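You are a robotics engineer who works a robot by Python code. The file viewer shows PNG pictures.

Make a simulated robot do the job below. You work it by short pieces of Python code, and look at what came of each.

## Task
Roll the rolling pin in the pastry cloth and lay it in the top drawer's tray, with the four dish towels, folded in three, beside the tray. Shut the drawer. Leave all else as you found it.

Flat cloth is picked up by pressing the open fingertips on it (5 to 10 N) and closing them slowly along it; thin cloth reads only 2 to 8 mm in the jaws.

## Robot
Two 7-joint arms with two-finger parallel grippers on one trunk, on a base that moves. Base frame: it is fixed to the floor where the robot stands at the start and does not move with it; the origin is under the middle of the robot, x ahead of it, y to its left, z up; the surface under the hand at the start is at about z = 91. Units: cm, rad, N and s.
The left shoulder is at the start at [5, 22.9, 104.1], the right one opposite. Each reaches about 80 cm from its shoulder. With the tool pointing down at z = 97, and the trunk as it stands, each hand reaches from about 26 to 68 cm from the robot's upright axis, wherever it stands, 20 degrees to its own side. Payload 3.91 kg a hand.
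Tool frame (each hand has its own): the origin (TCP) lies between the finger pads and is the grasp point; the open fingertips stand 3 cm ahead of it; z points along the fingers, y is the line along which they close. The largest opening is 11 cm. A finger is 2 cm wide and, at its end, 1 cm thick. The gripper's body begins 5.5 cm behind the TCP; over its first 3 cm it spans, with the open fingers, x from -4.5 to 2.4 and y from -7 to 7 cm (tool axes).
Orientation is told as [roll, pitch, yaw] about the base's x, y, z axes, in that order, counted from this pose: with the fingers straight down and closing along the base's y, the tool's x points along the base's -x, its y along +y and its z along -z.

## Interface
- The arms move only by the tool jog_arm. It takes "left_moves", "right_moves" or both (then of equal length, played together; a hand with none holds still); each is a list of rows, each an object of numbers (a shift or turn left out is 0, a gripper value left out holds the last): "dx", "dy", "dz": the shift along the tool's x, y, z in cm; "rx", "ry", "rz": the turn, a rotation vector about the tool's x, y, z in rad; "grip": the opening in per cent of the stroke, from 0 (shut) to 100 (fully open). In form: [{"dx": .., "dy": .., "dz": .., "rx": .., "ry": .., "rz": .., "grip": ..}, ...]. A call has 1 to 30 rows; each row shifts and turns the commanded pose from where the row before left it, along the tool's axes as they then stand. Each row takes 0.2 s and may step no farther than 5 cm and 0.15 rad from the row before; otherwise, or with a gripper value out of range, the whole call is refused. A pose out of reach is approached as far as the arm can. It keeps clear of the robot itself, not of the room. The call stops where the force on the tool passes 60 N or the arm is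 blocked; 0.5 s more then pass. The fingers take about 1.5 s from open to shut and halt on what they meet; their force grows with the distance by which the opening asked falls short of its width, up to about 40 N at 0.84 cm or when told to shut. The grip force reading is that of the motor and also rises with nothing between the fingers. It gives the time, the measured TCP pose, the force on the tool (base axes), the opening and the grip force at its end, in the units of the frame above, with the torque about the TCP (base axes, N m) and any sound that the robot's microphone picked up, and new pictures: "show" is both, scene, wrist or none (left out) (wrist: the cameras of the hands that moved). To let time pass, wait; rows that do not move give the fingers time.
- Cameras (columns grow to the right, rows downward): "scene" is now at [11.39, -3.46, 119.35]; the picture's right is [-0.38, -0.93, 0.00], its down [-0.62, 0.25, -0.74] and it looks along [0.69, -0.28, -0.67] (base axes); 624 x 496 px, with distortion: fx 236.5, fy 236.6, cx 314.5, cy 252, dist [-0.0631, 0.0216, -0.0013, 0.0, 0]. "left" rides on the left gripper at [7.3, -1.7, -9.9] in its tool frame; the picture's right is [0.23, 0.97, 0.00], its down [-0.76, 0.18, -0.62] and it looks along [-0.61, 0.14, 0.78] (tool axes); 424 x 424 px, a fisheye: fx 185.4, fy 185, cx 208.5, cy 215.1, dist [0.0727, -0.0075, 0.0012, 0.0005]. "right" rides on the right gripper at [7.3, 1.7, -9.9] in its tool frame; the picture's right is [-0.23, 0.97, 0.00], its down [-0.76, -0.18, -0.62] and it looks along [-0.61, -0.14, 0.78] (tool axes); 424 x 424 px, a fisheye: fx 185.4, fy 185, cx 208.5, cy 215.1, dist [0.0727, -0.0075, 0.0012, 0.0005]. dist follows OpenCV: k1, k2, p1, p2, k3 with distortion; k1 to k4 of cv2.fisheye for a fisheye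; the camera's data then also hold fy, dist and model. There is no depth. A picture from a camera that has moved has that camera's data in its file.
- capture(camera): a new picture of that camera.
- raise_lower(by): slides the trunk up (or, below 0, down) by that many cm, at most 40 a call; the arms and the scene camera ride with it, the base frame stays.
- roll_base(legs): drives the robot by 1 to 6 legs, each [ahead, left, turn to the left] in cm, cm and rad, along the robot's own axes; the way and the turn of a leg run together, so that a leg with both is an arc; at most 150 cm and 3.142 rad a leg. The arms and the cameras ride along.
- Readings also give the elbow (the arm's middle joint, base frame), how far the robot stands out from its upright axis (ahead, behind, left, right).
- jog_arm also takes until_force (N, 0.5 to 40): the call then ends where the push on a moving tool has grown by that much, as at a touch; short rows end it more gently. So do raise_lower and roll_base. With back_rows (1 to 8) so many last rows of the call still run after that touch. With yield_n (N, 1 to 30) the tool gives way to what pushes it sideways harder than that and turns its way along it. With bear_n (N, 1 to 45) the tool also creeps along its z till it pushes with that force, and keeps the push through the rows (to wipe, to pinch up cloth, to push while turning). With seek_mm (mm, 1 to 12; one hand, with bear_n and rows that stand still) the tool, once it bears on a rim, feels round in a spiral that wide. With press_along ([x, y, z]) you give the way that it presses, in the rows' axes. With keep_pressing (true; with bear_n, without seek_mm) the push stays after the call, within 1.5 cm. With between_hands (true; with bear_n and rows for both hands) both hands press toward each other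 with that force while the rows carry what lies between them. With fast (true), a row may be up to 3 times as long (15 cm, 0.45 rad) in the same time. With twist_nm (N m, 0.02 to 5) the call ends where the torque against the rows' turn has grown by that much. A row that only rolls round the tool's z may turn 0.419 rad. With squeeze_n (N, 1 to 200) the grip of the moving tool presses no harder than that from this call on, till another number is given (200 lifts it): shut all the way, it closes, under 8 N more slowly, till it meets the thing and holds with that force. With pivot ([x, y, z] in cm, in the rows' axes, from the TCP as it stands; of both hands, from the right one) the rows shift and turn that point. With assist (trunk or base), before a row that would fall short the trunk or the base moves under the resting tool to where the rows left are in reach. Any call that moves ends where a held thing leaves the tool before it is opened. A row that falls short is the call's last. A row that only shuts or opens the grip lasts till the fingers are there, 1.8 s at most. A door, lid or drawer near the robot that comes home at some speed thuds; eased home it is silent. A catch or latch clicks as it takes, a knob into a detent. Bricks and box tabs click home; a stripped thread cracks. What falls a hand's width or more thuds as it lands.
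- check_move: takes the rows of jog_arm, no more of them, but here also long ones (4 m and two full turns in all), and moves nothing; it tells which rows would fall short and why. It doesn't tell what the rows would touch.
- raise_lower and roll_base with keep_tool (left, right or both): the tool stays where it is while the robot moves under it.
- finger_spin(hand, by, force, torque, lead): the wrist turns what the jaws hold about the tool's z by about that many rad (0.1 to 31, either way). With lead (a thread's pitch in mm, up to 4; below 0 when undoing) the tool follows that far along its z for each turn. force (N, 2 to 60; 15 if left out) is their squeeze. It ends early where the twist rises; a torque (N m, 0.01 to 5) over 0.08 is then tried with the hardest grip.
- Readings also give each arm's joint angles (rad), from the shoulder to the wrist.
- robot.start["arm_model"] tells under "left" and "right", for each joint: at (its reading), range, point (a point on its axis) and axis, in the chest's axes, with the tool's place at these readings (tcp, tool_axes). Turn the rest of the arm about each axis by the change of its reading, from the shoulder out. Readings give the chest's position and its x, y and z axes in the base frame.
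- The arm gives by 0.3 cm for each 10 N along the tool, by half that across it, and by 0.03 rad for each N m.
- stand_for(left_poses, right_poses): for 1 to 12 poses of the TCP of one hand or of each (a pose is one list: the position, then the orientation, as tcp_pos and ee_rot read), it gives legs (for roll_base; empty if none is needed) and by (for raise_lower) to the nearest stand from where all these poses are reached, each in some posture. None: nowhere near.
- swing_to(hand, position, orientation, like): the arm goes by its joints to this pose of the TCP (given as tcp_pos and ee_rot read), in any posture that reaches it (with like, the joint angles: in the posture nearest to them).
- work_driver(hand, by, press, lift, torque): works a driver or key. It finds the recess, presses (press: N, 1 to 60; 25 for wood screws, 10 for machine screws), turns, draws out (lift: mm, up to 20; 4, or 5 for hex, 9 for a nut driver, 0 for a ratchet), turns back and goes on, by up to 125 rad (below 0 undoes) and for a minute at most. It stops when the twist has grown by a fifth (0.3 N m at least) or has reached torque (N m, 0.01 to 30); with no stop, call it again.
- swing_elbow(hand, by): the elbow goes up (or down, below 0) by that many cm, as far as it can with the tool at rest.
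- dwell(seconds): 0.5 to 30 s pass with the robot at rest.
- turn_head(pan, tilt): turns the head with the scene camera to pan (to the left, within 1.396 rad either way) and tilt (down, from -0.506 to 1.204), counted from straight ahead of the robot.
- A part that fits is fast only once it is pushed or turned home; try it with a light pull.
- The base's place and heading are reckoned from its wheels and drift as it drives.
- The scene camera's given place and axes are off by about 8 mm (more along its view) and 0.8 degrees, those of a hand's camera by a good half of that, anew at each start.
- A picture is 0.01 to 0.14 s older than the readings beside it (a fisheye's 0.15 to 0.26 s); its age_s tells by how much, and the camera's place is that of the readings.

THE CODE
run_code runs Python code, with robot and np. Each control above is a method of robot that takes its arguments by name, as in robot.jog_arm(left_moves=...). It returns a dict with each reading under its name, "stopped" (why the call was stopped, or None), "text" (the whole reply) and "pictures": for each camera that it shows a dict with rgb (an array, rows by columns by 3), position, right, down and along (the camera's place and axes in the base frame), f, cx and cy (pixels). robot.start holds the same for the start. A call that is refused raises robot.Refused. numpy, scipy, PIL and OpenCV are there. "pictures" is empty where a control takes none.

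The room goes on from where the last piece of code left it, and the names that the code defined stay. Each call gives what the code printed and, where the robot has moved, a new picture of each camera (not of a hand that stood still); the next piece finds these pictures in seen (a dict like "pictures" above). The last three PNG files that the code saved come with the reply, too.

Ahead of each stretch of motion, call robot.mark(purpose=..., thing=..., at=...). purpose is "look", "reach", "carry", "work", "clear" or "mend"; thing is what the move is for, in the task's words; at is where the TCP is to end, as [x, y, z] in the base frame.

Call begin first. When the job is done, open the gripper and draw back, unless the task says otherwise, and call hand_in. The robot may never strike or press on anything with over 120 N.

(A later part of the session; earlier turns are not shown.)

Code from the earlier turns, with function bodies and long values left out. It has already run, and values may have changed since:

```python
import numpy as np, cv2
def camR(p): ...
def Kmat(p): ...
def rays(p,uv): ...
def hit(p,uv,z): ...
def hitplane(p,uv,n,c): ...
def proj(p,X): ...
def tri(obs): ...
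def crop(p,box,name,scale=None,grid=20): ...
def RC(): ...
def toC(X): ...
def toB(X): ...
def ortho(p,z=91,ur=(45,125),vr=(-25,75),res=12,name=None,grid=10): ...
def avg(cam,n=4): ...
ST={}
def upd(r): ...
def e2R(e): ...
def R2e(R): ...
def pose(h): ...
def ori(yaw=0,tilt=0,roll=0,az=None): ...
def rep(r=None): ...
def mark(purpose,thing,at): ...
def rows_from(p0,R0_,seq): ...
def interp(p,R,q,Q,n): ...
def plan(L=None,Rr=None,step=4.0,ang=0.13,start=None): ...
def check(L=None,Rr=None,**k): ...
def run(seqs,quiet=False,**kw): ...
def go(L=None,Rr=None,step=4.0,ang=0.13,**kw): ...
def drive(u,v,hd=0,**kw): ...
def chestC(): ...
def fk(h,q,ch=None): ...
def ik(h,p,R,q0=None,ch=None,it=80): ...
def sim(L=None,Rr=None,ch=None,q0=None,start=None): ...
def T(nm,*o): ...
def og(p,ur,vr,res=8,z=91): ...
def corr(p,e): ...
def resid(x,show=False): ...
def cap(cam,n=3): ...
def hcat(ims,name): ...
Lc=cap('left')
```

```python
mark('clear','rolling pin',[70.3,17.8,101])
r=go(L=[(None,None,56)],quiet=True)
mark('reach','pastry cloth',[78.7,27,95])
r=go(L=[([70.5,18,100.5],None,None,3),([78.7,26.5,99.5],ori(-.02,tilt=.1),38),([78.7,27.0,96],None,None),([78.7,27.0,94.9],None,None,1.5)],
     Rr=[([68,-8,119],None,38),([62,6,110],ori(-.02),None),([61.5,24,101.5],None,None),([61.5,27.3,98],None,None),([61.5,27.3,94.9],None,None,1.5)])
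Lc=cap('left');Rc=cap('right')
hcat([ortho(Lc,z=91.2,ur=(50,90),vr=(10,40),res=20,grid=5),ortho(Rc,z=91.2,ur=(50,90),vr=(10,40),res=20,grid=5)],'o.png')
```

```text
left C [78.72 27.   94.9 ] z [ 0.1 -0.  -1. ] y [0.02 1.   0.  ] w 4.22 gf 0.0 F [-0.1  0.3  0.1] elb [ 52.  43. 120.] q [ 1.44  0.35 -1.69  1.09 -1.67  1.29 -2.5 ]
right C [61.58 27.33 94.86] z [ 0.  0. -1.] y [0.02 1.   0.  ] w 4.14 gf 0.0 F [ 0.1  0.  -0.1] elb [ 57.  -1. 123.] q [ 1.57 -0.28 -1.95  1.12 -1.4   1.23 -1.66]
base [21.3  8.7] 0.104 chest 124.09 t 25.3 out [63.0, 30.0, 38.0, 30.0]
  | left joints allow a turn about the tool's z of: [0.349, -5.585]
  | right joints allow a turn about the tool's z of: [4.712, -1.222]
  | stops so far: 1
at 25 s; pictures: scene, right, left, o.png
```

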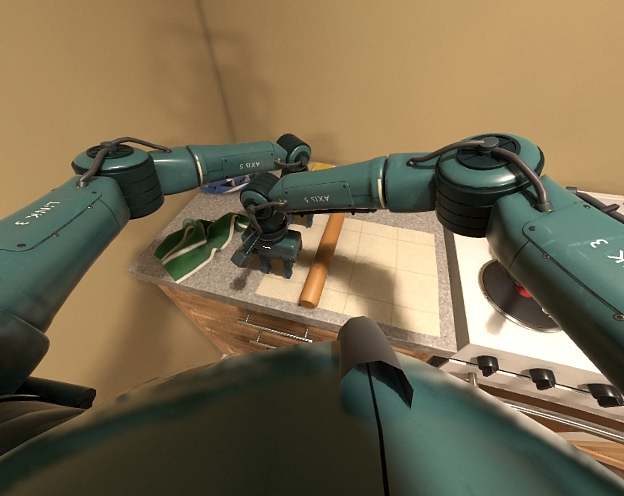

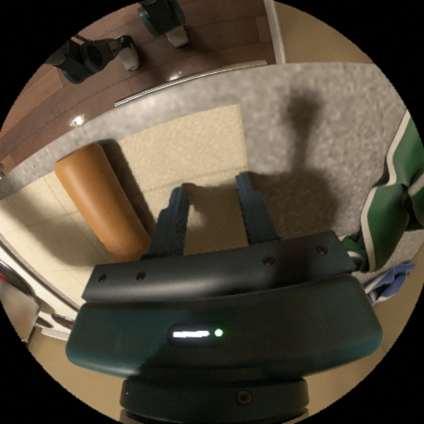

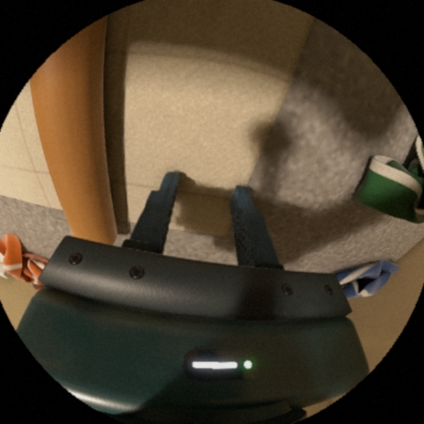

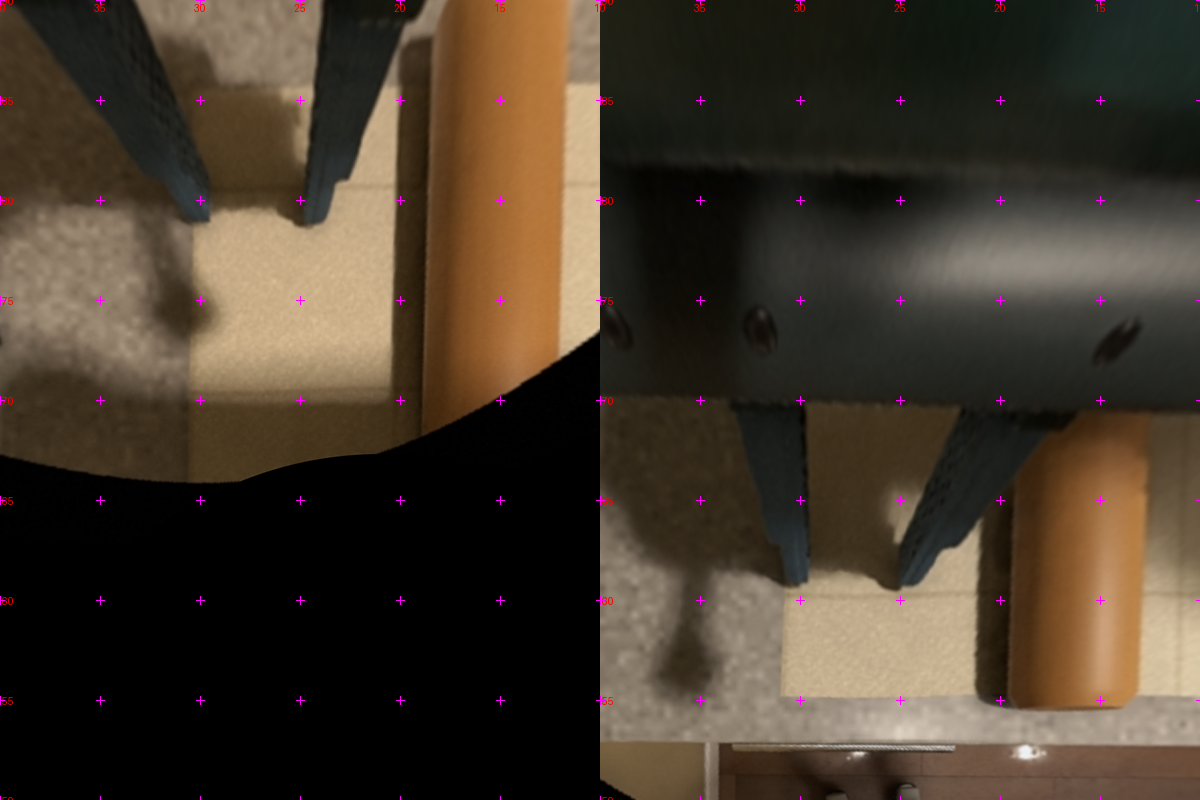

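```python
mark('work','pastry cloth',[78.7,25,94.2])
still=[dict(dx=0.)]*5
r=upd(robot.jog_arm(left_moves=still,right_moves=still,bear_n=7)); rep(r)
```

```text
left C [78.82 27.01 94.36] z [ 0.1   0.   -0.99] y [0.02 1.   0.  ] w 4.22 gf 0.1 F [-1.   1.7  7.3] elb [ 52.  43. 120.] q [ 1.43  0.34 -1.69  1.07 -1.67  1.28 -2.5 ]
right C [61.54 27.32 94.36] z [ 0. -0. -1.] y [ 0.02  1.   -0.  ] w 4.14 gf 0.0 F [ 0.5 -0.4  7.2] elb [ 57.  -1. 123.] q [ 1.56 -0.28 -1.96  1.1  -1.4   1.23 -1.66]
base [21.3  8.7] 0.104 chest 124.1 t 26.5 out [63.0, 30.0, 38.0, 30.0]
  | left joints allow a turn about the tool's z of: [0.349, -5.585]
  | right joints allow a turn about the tool's z of: [4.712, -1.222]
  | stops so far: 1
at 27 s; pictures: scene, right, left
```

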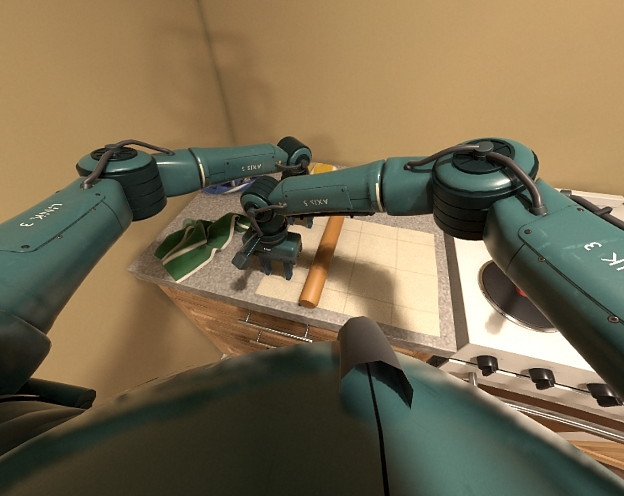

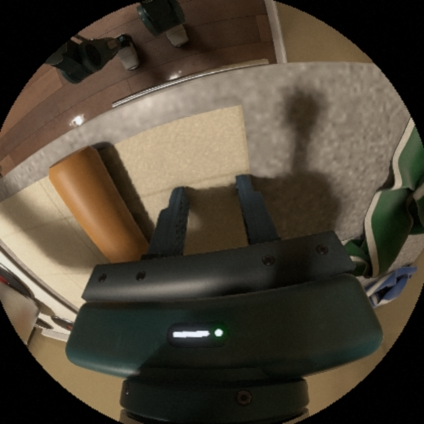

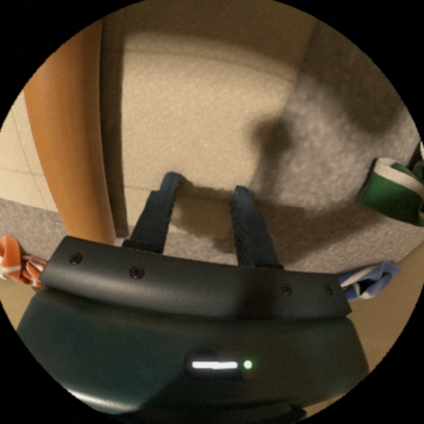

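```python
def pinrows(g0,side=0,st=4.0):
    gs=list(np.arange(g0-st,9,-st))+[4,0]; rows=[];g=g0
    for x in gs:
        rows.append(dict(dy=float(side*(g-max(x,3))*0.055),grip=float(x))); g=max(x,3)
    return rows+[dict(dx=0.)]*2
rw=pinrows(38,-1)
r=upd(robot.jog_arm(left_moves=rw,right_moves=rw,bear_n=7,squeeze_n=200)); rep(r)
Lc=cap('left');Rc=cap('right')
hcat([crop(Lc,(0,60,330,290),None,scale=2.3),crop(Rc,(20,60,350,290),None,scale=2.3)],'c.png')
hcat([ortho(Lc,z=93.5,ur=(50,90),vr=(5,35),res=20,grid=5),ortho(Rc,z=93.5,ur=(50,90),vr=(5,35),res=20,grid=5)],'o.png')
```

```text
left C [78.77 25.05 94.38] z [ 0.11 -0.   -0.99] y [0.02 1.   0.  ] w 0.72 gf 15.2 F [-0.4  0.9  7.8] elb [ 53.  42. 120.] q [ 1.43  0.3  -1.7   1.06 -1.68  1.28 -2.47]
right C [61.55 25.44 94.35] z [ 0. -0. -1.] y [ 0.02  1.   -0.  ] w 0.76 gf 15.2 F [-0.  -0.4  5.9] elb [ 57.  -2. 124.] q [ 1.58 -0.22 -1.96  1.2  -1.41  1.21 -1.63]
base [21.3  8.7] 0.104 chest 124.09 t 33.7 out [63.0, 30.0, 37.0, 30.0]
  | left joints allow a turn about the tool's z of: [0.524, -5.411]
  | right joints allow a turn about the tool's z of: [4.712, -1.222]
  | stops so far: 1
at 34 s; pictures: scene, right, left, c.png, o.png
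```

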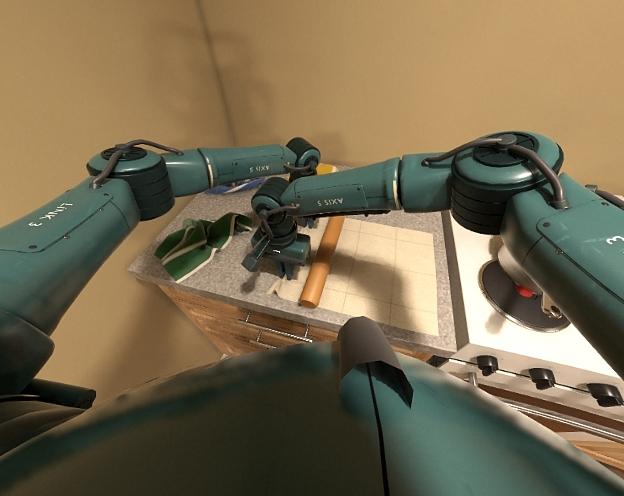

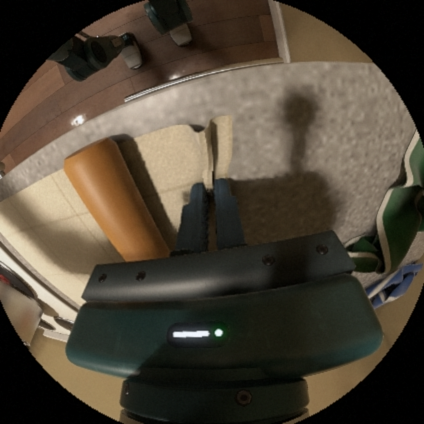

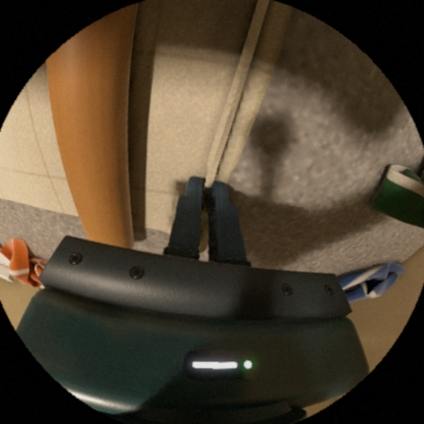

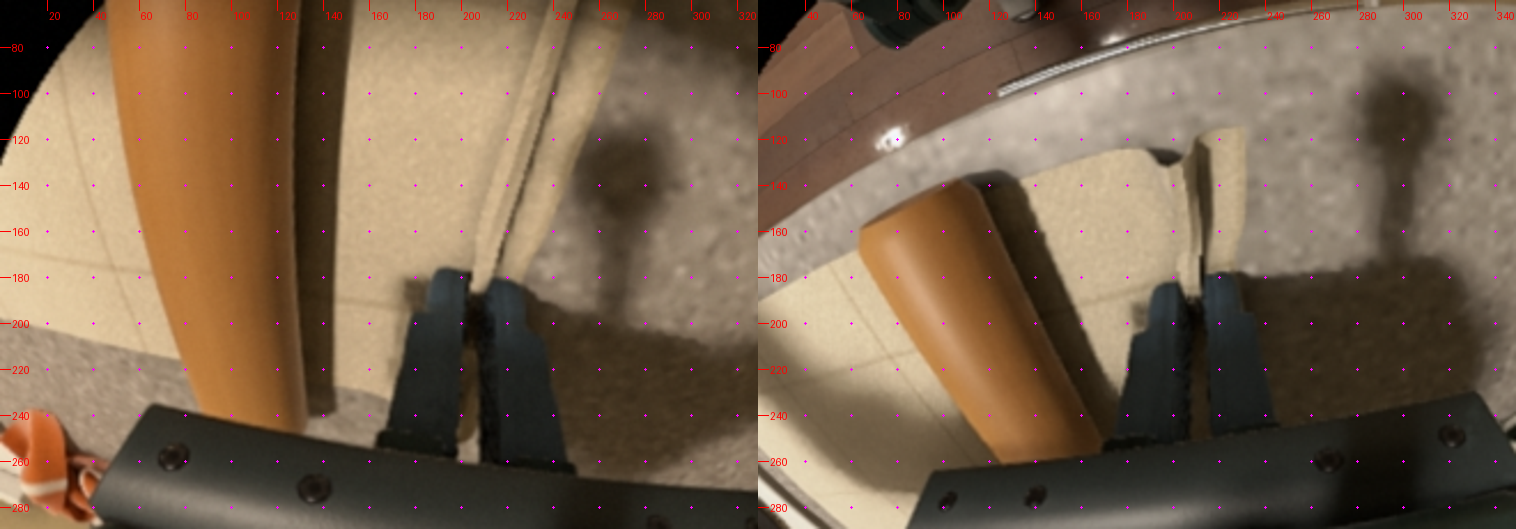

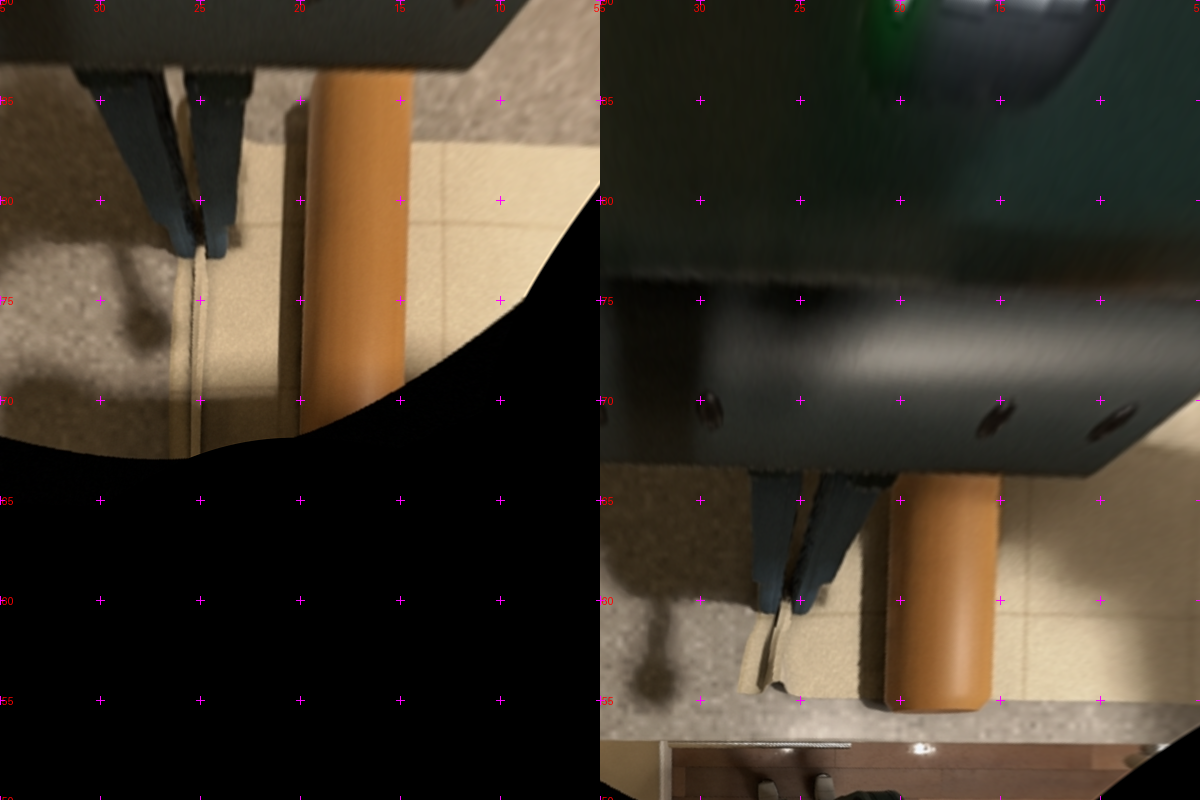

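```python
path=[(24.2,94.3),(22.2,96.4),(19.5,97.2),(16.5,97.0),(13,96.9),(10.2,96.6),(9.4,95.2),(9.5,93.8)]
tl=np.linspace(.1,.2,len(path))
Lw=[([78.9-3*np.sin(t)+.2,v-.15,z+3*np.cos(t)],ori(-.02,tilt=t),None,1.0) for (v,z),t in zip(path,tl)]
Rw=[([61.5,v+.2,z+3],ori(-.02),None,1.0) for v,z in path]
check(Lw,Rw)
mark('work','pastry cloth',[78.5,9.4,96.8])
r=go(Lw,Rw)
Lc=cap('left');Rc=cap('right')
hcat([crop(Lc,(60,30,390,290),None,scale=2.3),crop(Rc,(60,30,390,290),None,scale=2.3)],'c.png')
```

```text
every row is in reach
left C [78.63  9.4  96.25] z [ 0.19 -0.01 -0.98] y [ 0.02  1.   -0.  ] w 0.68 gf 14.0 F [-1.9  0.5  1.3] elb [ 55.  31. 120.] q [ 1.45 -0.06 -1.71  0.92 -1.74  1.27 -2.25]
right C [61.52  9.63 96.46] z [-0. -0. -1.] y [ 0.02  1.   -0.  ] w 0.76 gf 14.6 F [ 1.4 -0.   0.1] elb [ 59. -18. 128.] q [ 1.72  0.28 -2.02  1.78 -1.5   1.15 -1.57]
base [21.3  8.7] 0.104 chest 124.1 t 39.2 out [61.0, 30.0, 30.0, 36.0]
  | left joints allow a turn about the tool's z of: [0.698, -5.411]
  | right joints allow a turn about the tool's z of: [4.887, -1.396]
  | stops so far: 1
at 39 s; pictures: scene, right, left, c.png
```

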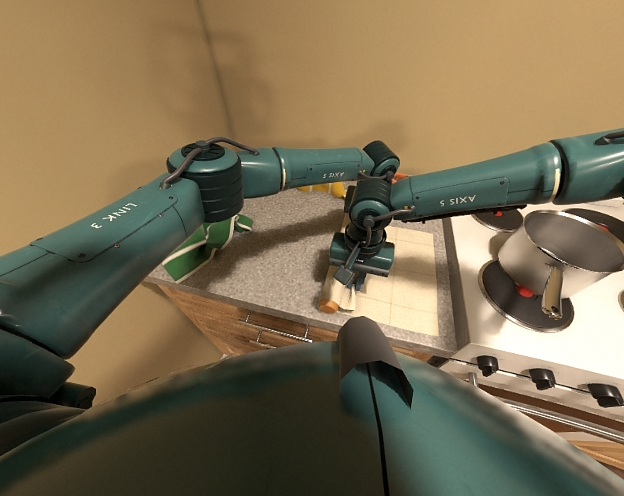

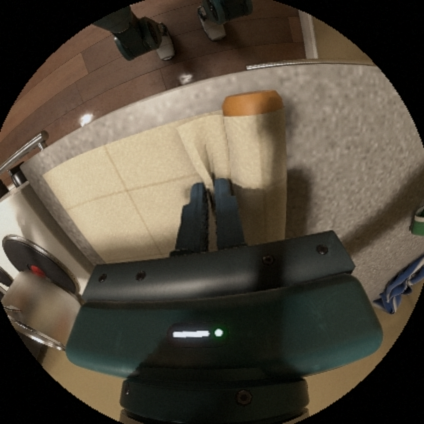

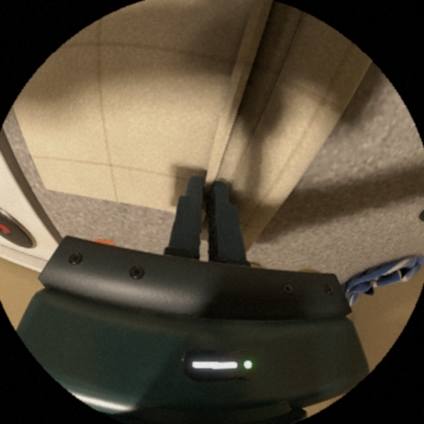

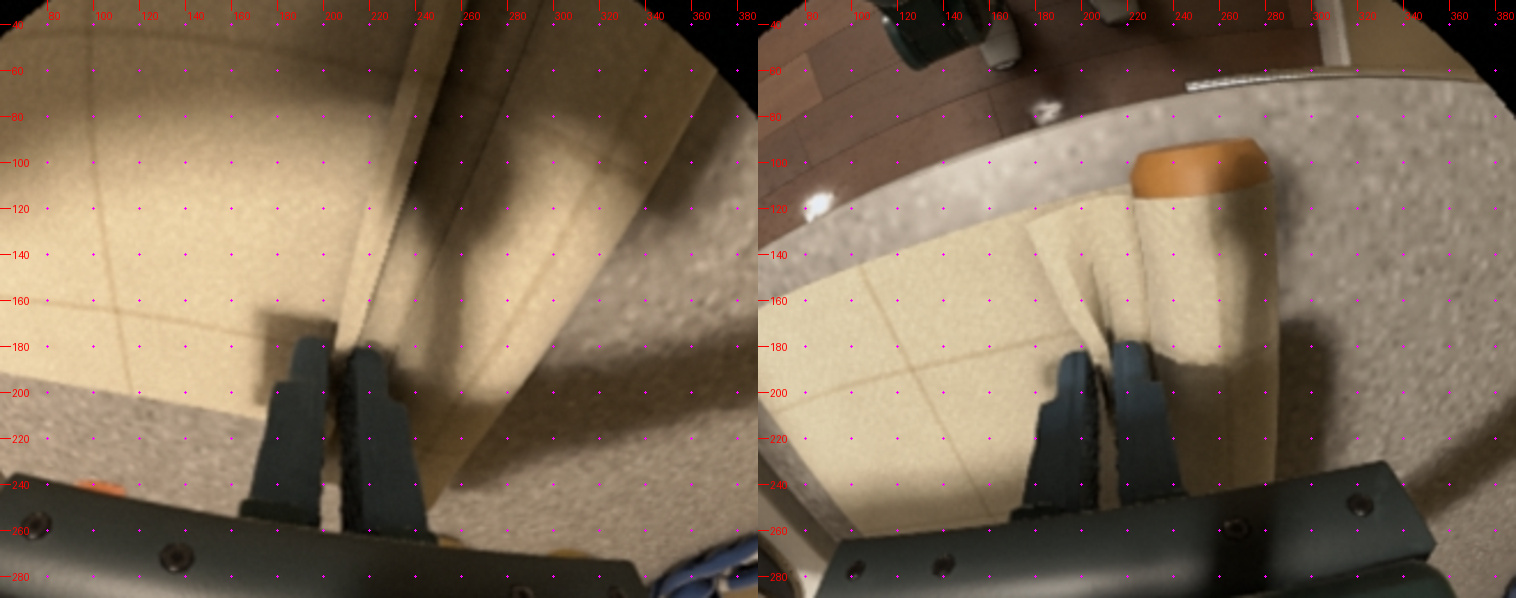

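```python
mark('clear','pastry cloth',[70,12,103])
pl,Rl=pose('left'); pr,Rr_=pose('right')
r=go(L=[(pl+[0,-1.3,0],None,28,0.45),(pl+[0,-2.6,.5],None,None,.7),(pl+[-.5,-2.6,5],None,None,2.5),([76,26,110],ori(),None),([66,36,112],None,None)],
     Rr=[(pr+[0,-1.3,0],None,28,0.45),(pr+[0,-2.6,.5],None,None,.7),(pr+[0,-2.6,5],None,None,2.5),([62,10,104],None,62),([70,13.4,102.5],None,None)])
Rc=cap('right'); S=cap('scene')
crop(Rc,(30,0,390,290),'c.png',scale=3)
hcat([ortho(S,z=93.6,ur=(50,90),vr=(-12,25),res=20,grid=5),ortho(Rc,z=93.6,ur=(50,90),vr=(-12,25),res=20,grid=5)],'o.png')
```

```text
left C [ 65.91  35.81 112.08] z [ 0.  0. -1.] y [-0.  1.  0.] w 3.08 gf 0.1 F [-0.3 -0.3 -0.1] elb [ 43.  55. 127.] q [ 1.7   0.84 -1.53  1.72 -1.46  1.69 -2.35]
right C [ 69.98  13.4  102.45] z [-0.01  0.   -1.  ] y [0.02 1.   0.  ] w 6.84 gf 0.0 F [-0.  -0.2 -0.1] elb [ 59. -14. 129.] q [ 1.74  0.15 -1.9   1.36 -1.33  1.32 -1.87]
base [21.3  8.7] 0.104 chest 124.22 t 43.3 out [54.0, 30.0, 51.0, 33.0]
  | left joints allow a turn about the tool's z of: [0.524, -5.411]
  | right joints allow a turn about the tool's z of: [5.236, -1.047]
  | stops so far: 1
at 43 s; pictures: scene, right, left, c.png, o.png
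```

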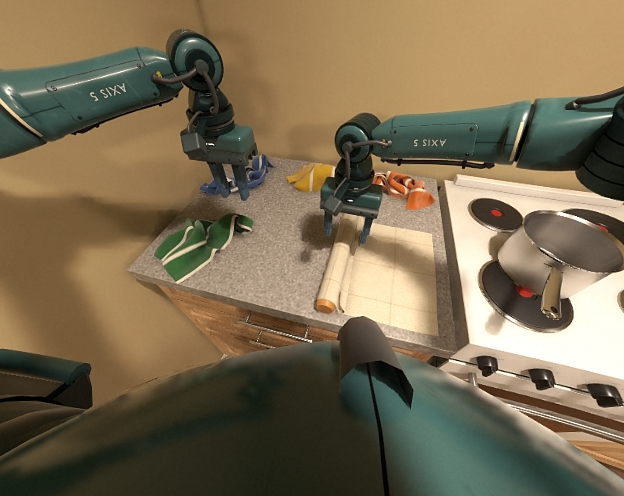

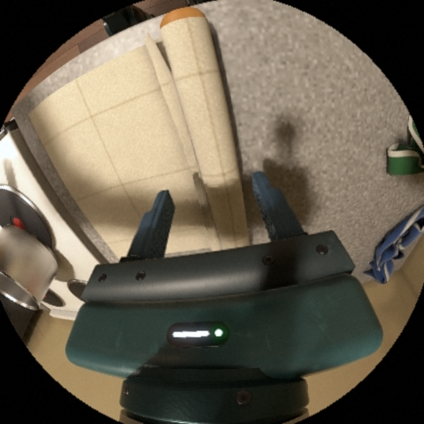

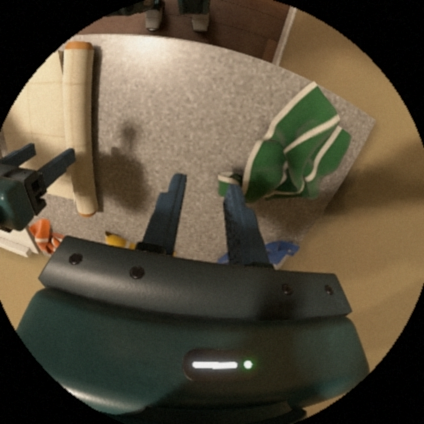

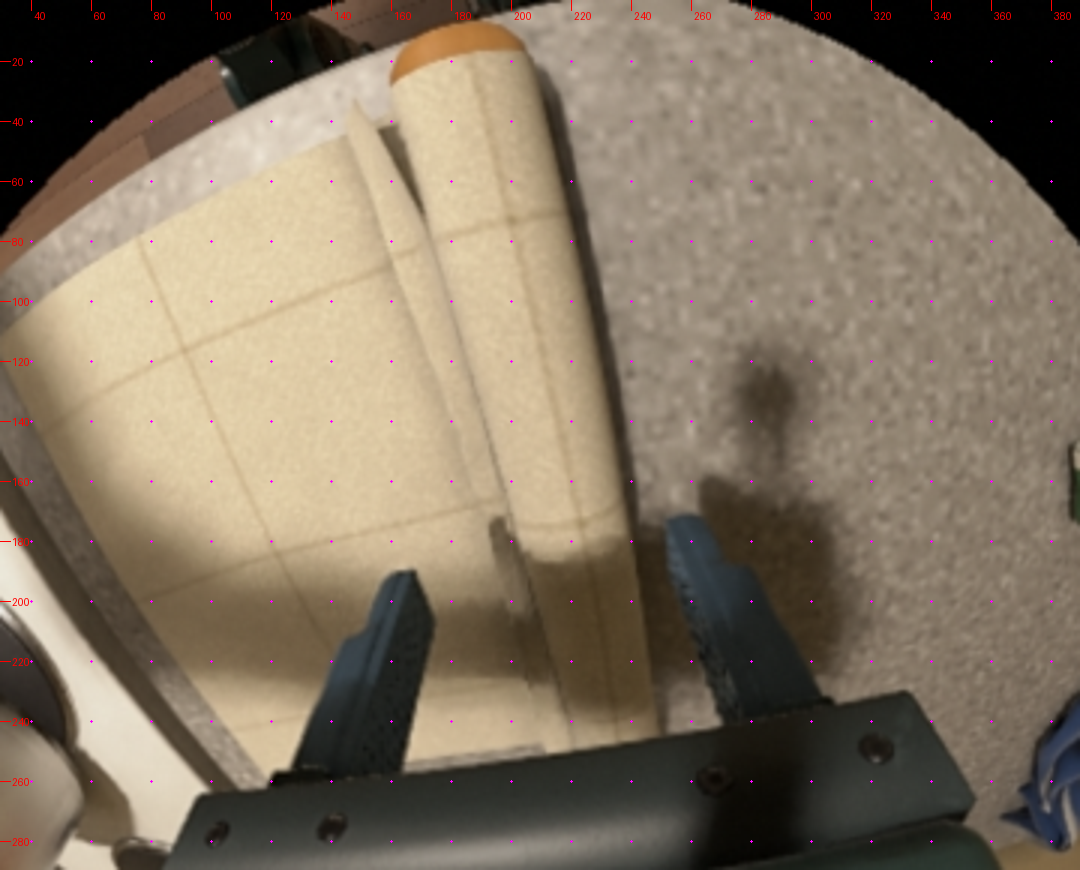

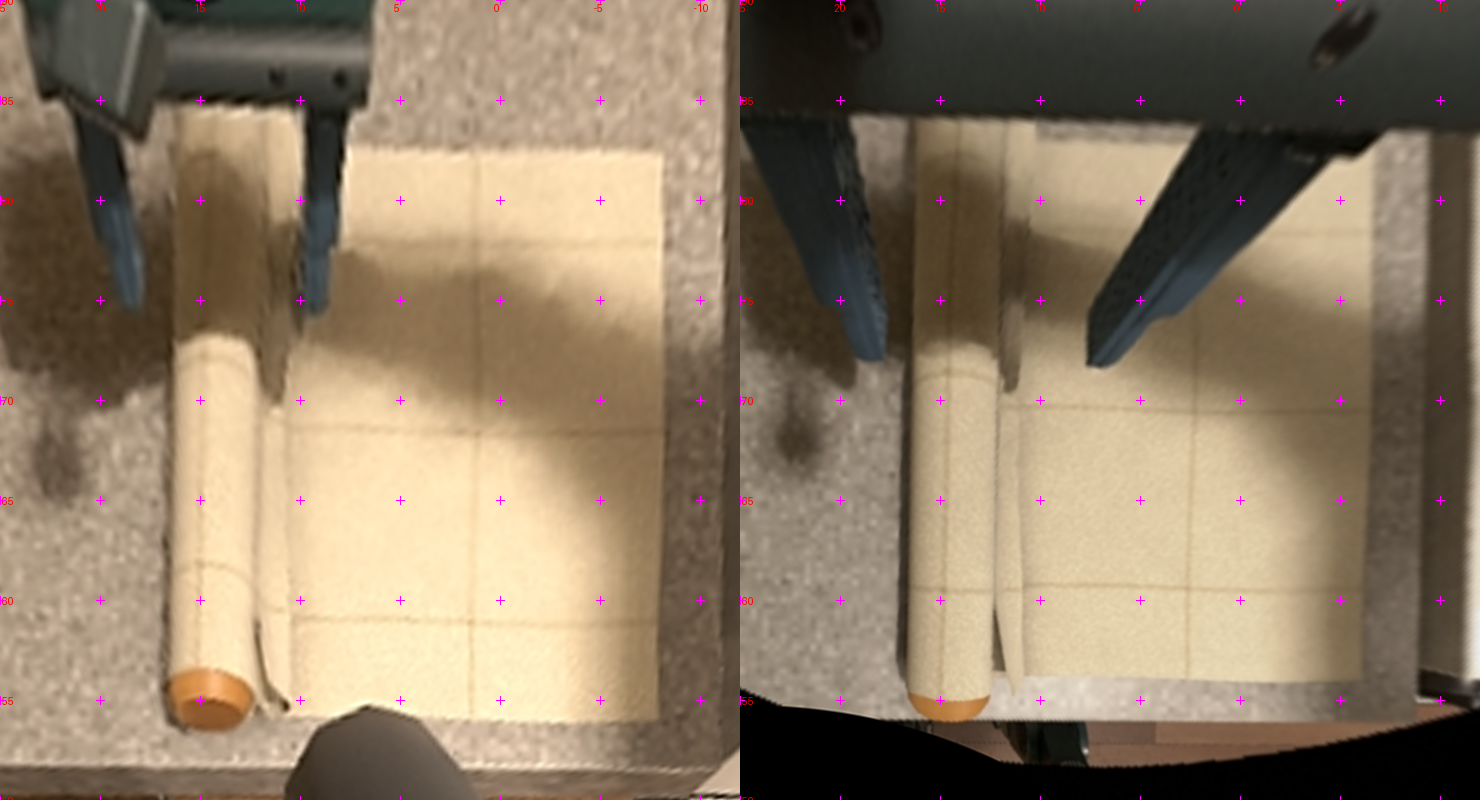

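```python
be=0.33
Rf=ori(-np.pi/2-.015,tilt=np.pi/2-be); print(Rf.round(2))
def flat(vc,s_,gap=0,r=2.35,uc=70.3):
    c=np.array([uc,vc,91.3+r]); return c+Rf[:,0]*(r+1+gap)+Rf[:,2]*(s_-3)
W=[(flat(14.2,.7,3),Rf,None),(flat(14.2,.7),Rf,None),(flat(9.2,5.6),Rf,None),(flat(-10,5.6,r=2.8),Rf,None)]
sim(L=W)
check(L=W[:1],Rr=[([64,-8,118],ori(),None)])
W2=[([70,12,98],ori(roll=-.6),None),([70,-6,98],ori(roll=-.6),None)]
sim(Rr=W2)
```

```text
[[ 0.    1.   -0.01]
 [ 0.32 -0.01 -0.95]
 [-0.95 -0.   -0.32]]
l [70. 18. 88.] err 1.2 0.20 q [ 1.3   0.39 -2.24  0.98 -2.82 -1.01 -2.29] elb [ 50.  45. 115.] wr [71. 36. 95.] maxv 57
l [70. 17. 91.] err 0.0 0.00 q [ 1.38  0.42 -2.24  1.1  -2.82 -0.95 -2.26] elb [ 51.  46. 117.] wr [71. 35. 97.] maxv 46
l [70.  8. 90.] err 0.0 0.00 q [ 1.31  0.22 -2.2   1.03 -2.78 -0.81 -2.25] elb [ 52.  40. 115.] wr [71. 26. 96.] maxv 40
l [ 70. -11.  90.] err 0.0 0.00 q [ 1.17 -0.32 -2.21  0.5  -2.77 -0.77 -2.07] elb [ 51.  23. 112.] wr [71.  7. 96.] maxv 35
left hand would fall short: row 1 (row 1: joint 7 at its end (1 is at the shoulder); short by 17.0 cm and 1.1 rad; another posture of the arm reaches the last pose; with assist the robot looks for a place from which the rows are in reach)
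r [70. 12. 98.] err 0.0 0.00 q [ 1.48  0.53 -1.78  1.6  -1.36  0.78 -2.1 ] elb [ 57. -25. 121.] wr [ 70.   1. 114.] maxv -20
r [70. -6. 98.] err 0.0 0.00 q [ 1.44  1.   -1.73  1.72 -1.19  0.91 -2.53] elb [ 49. -37. 121.] wr [ 70. -17. 114.] maxv -30
at 43 s; pictures: scene
```

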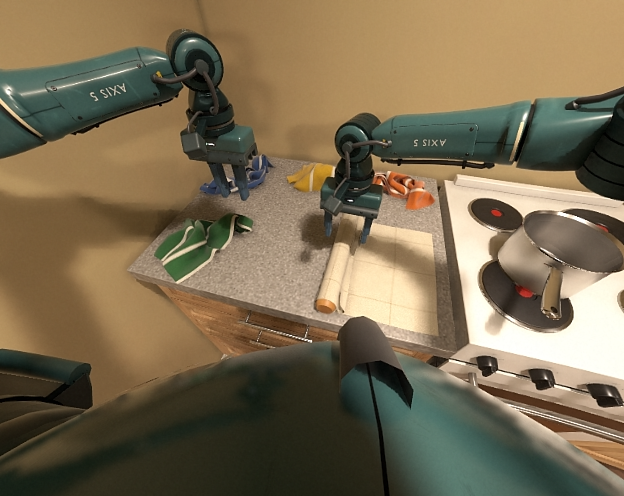

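```python
Rf=ori(np.pi/2-.015,tilt=np.pi/2-be,az=-np.pi/2-.015); print(Rf.round(2))
W=[([68,32,107],ori(np.pi/4,tilt=.6,az=-np.pi/2),None),(flat(14.2,.7,3),Rf,None),(flat(14.2,.7),Rf,None),(flat(9.2,5.6),Rf,None),(flat(-10,5.6,r=2.8),Rf,None)]
sim(L=W)
r=check(L=W,Rr=[([64,-8,118],ori(),None)])
```

```text
[[-0.   -1.   -0.01]
 [-0.32  0.01 -0.95]
 [ 0.95 -0.   -0.32]]
l [ 68.  32. 107.] err 0.0 0.00 q [ 1.44  0.92 -1.44  1.59 -1.13  1.29 -1.86] elb [ 42.  57. 122.] wr [ 68.  43. 123.] maxv 57
l [ 70.  14. 100.] err 0.0 0.00 q [ 1.08  0.57 -1.37  1.36 -0.68  0.91 -1.51] elb [ 46.  49. 112.] wr [ 71.  32. 107.] maxv 55
l [70. 15. 98.] err 0.0 0.00 q [ 1.03  0.56 -1.36  1.29 -0.67  0.94 -1.59] elb [ 46.  49. 111.] wr [ 71.  33. 104.] maxv 49
l [70.  6. 96.] err 0.0 0.00 q [ 1.03  0.35 -1.42  1.22 -0.73  0.79 -1.53] elb [ 48.  43. 109.] wr [ 70.  24. 102.] maxv 43
l [ 70. -14.  97.] err 0.0 0.00 q [ 1.07 -0.21 -1.46  0.77 -0.77  0.68 -1.49] elb [ 51.  26. 110.] wr [ 70.   4. 103.] maxv 38
every row is in reach
at 43 s; pictures: scene
```

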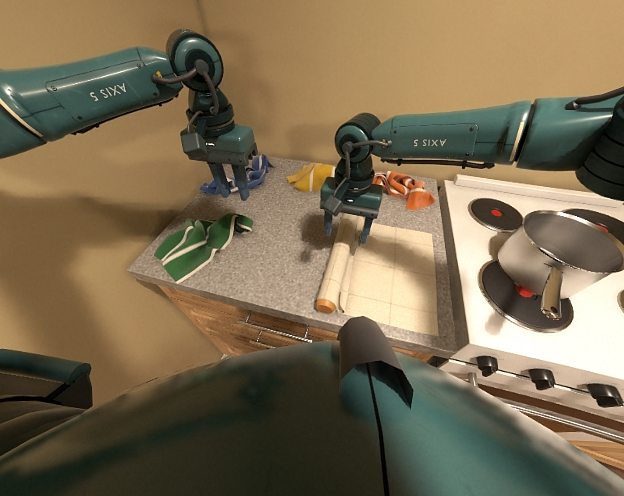

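```python
mark('reach','rolling pin in the pastry cloth',flat(14.2,.8,.5))
r=go(L=[([67,31,109],ori(.4,tilt=.3,az=-np.pi/2),100),([69,23,104],ori(1.1,tilt=.9,az=-np.pi/2),None),(flat(14.2,.8,2.5),Rf,None),(flat(14.2,.8,.5),Rf,None,1)],
     Rr=[([68,4,112],None,None),([65,-9,118],None,None)])
Rc=cap('right'); S=cap('scene'); Lc=cap('left')
crop(S,(240,150,460,350),'c.png')
hcat([ortho(S,z=93.6,ur=(50,90),vr=(-12,25),res=20,grid=5),ortho(Lc,z=93.6,ur=(50,90),vr=(-12,25),res=20,grid=5)],'o.png')
```

```text
left C [70.34 15.1  97.91] z [-0.02 -0.95 -0.33] y [-1.    0.02  0.01] w 10.98 gf 0.1 F [-0.1  4.1 -2. ] elb [ 46.  49. 111.] q [ 1.04  0.56 -1.35  1.3  -0.69  0.94 -1.56]
right C [ 64.89  -8.98 118.03] z [-0.01  0.   -1.  ] y [0.02 1.   0.  ] w 6.84 gf 0.1 F [ 0.3 -0.1 -0.1] elb [ 49. -34. 135.] q [ 2.13  0.87 -1.85  1.88 -1.18  1.62 -2.04]
base [21.3  8.7] 0.104 chest 124.15 t 47.5 out [58.0, 30.0, 45.0, 52.0]
  | left joints allow a turn about the tool's z of: [1.571, -5.411]
  | right joints allow a turn about the tool's z of: [5.236, -0.873]
  | stops so far: 1
at 48 s; pictures: scene, right, left, c.png, o.png
```

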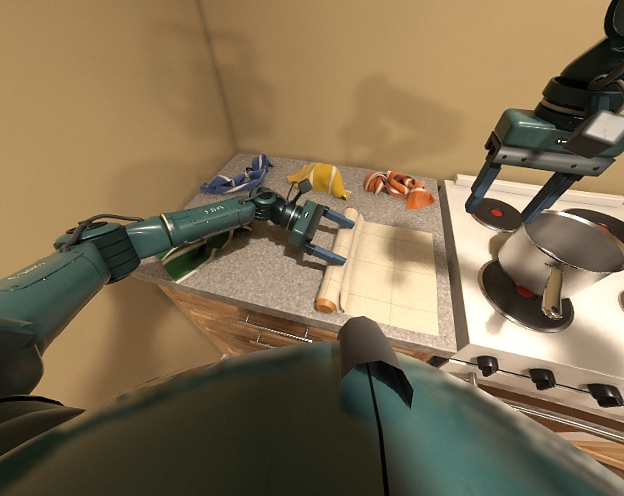

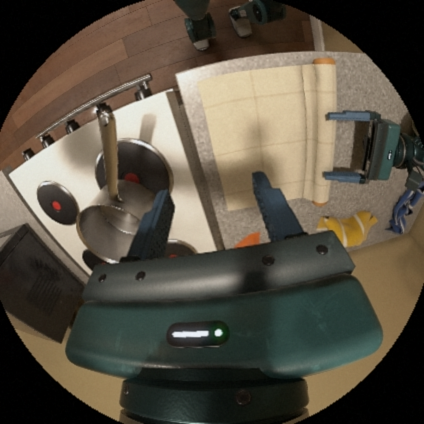

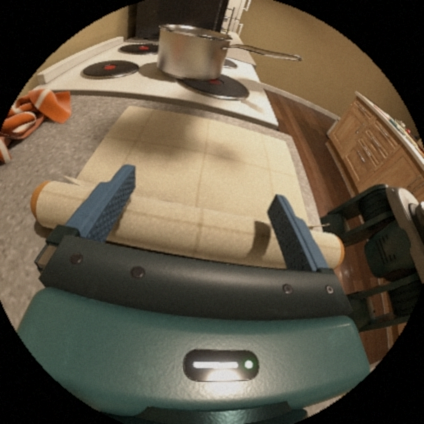

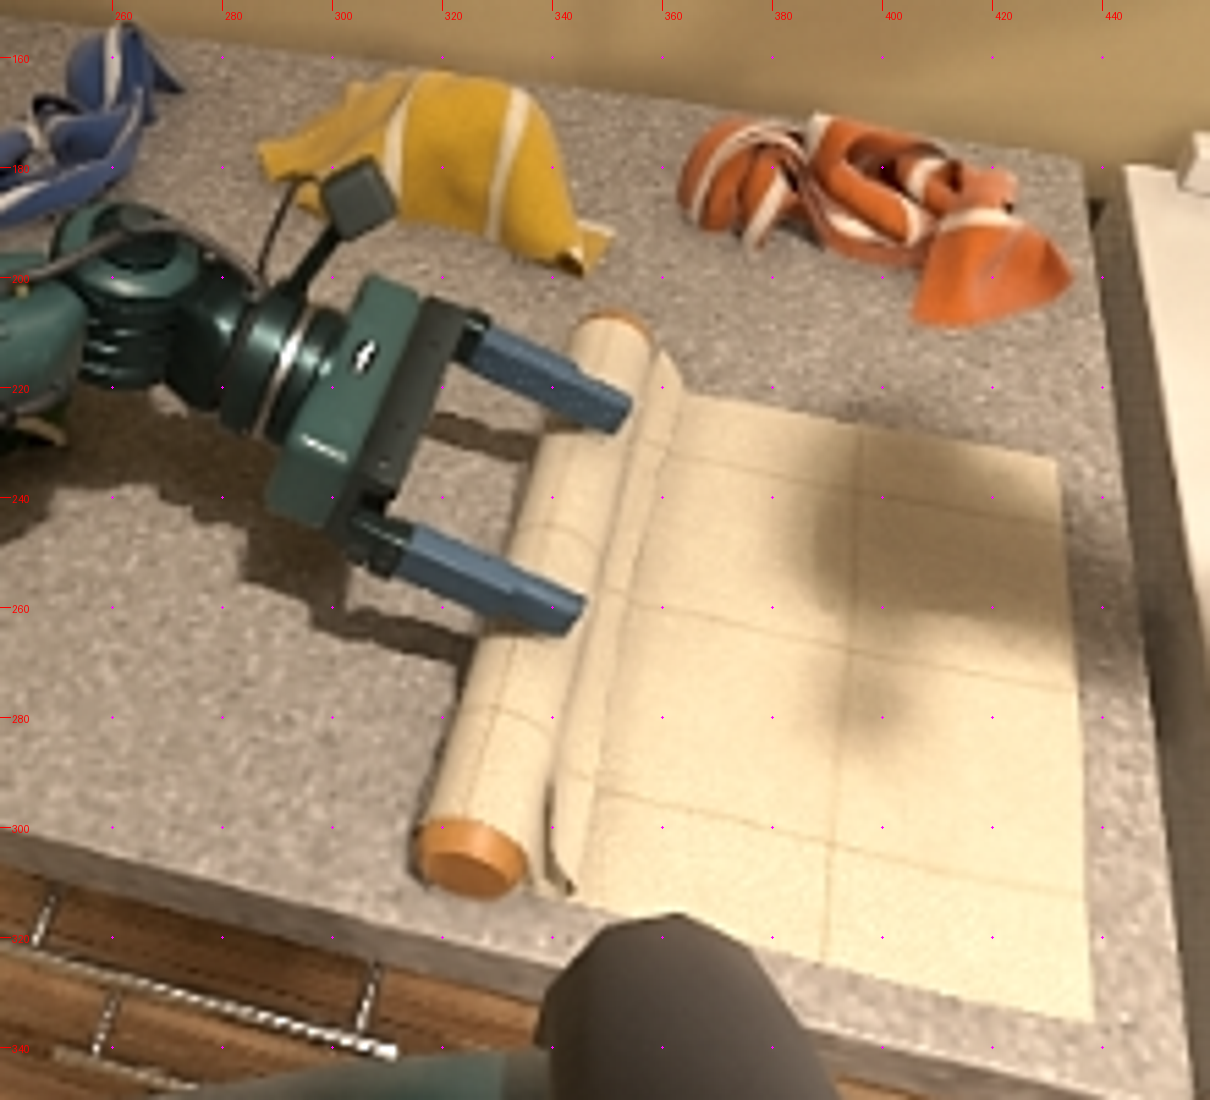

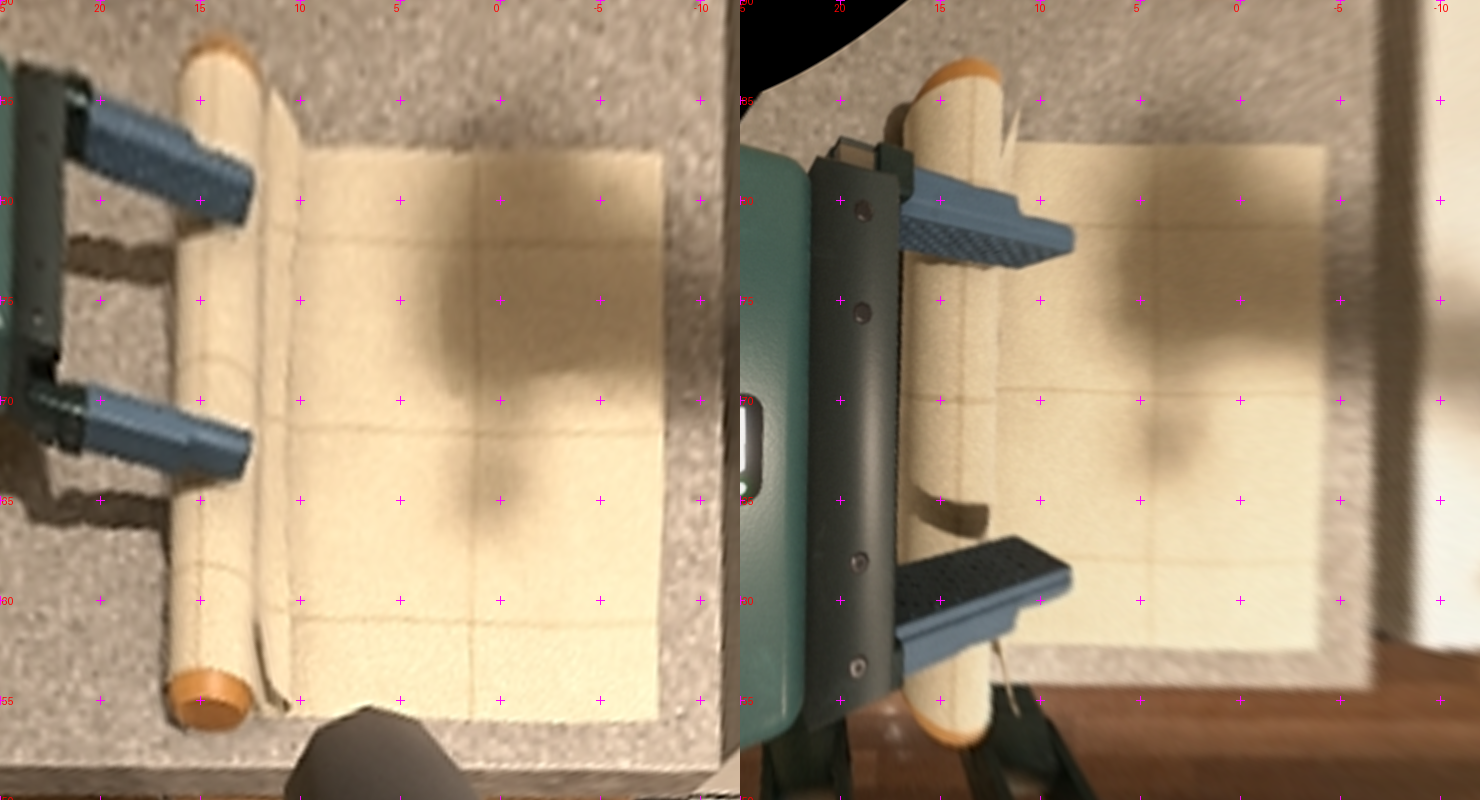

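```python
def stroke(D=4.9,N=14,bear=3.5):
    r=upd(robot.jog_arm(left_moves=[dict(dx=0.)]*4,bear_n=bear,press_along=[-1,0,0])); p,R=pose('left'); print('touch',p.round(2),(toC(ST['left_wrist_force'])@R).round(1))
    rw=[dict(dx=float(D*np.sin(be)/N),dz=float(D*(1+np.cos(be))/N))]*N
    r=upd(robot.jog_arm(left_moves=rw,bear_n=bear,press_along=[-1,0,0])); rep(r); p,R=pose('left'); print((toC(ST['left_wrist_force'])@R).round(1))
mark('work','rolling pin in the pastry cloth',flat(9.3,5.7))
stroke()
S=cap('scene'); crop(S,(260,170,460,350),'c.png')
ortho(S,z=93.8,ur=(50,90),vr=(-14,25),res=20,grid=5,name='o.png')
```

```text
touch [70.29 15.36 97.22] [ 2.9  1.1 -4.3]
left C [70.17  5.85 95.81] z [-0.02 -0.94 -0.33] y [-1.    0.02 -0.  ] w 10.98 gf 0.4 F [0.2 2.6 6.4] elb [ 48.  43. 109.] q [ 1.02  0.35 -1.39  1.22 -0.76  0.8  -1.52]
right C [ 64.86  -9.01 118.09] z [-0.01  0.   -1.  ] y [0.02 1.   0.  ] w 6.84 gf 0.0 F [ 0.3 -0.1  0. ] elb [ 49. -34. 135.] q [ 2.13  0.87 -1.85  1.88 -1.18  1.62 -2.04]
base [21.3  8.7] 0.104 chest 124.13 t 51.8 out [56.0, 30.0, 38.0, 52.0]
  | left joints allow a turn about the tool's z of: [1.571, -5.411]
  | stops so far: 1
[ 5.2 -0.1 -4.6]
at 52 s; pictures: scene, left, c.png, o.png
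```

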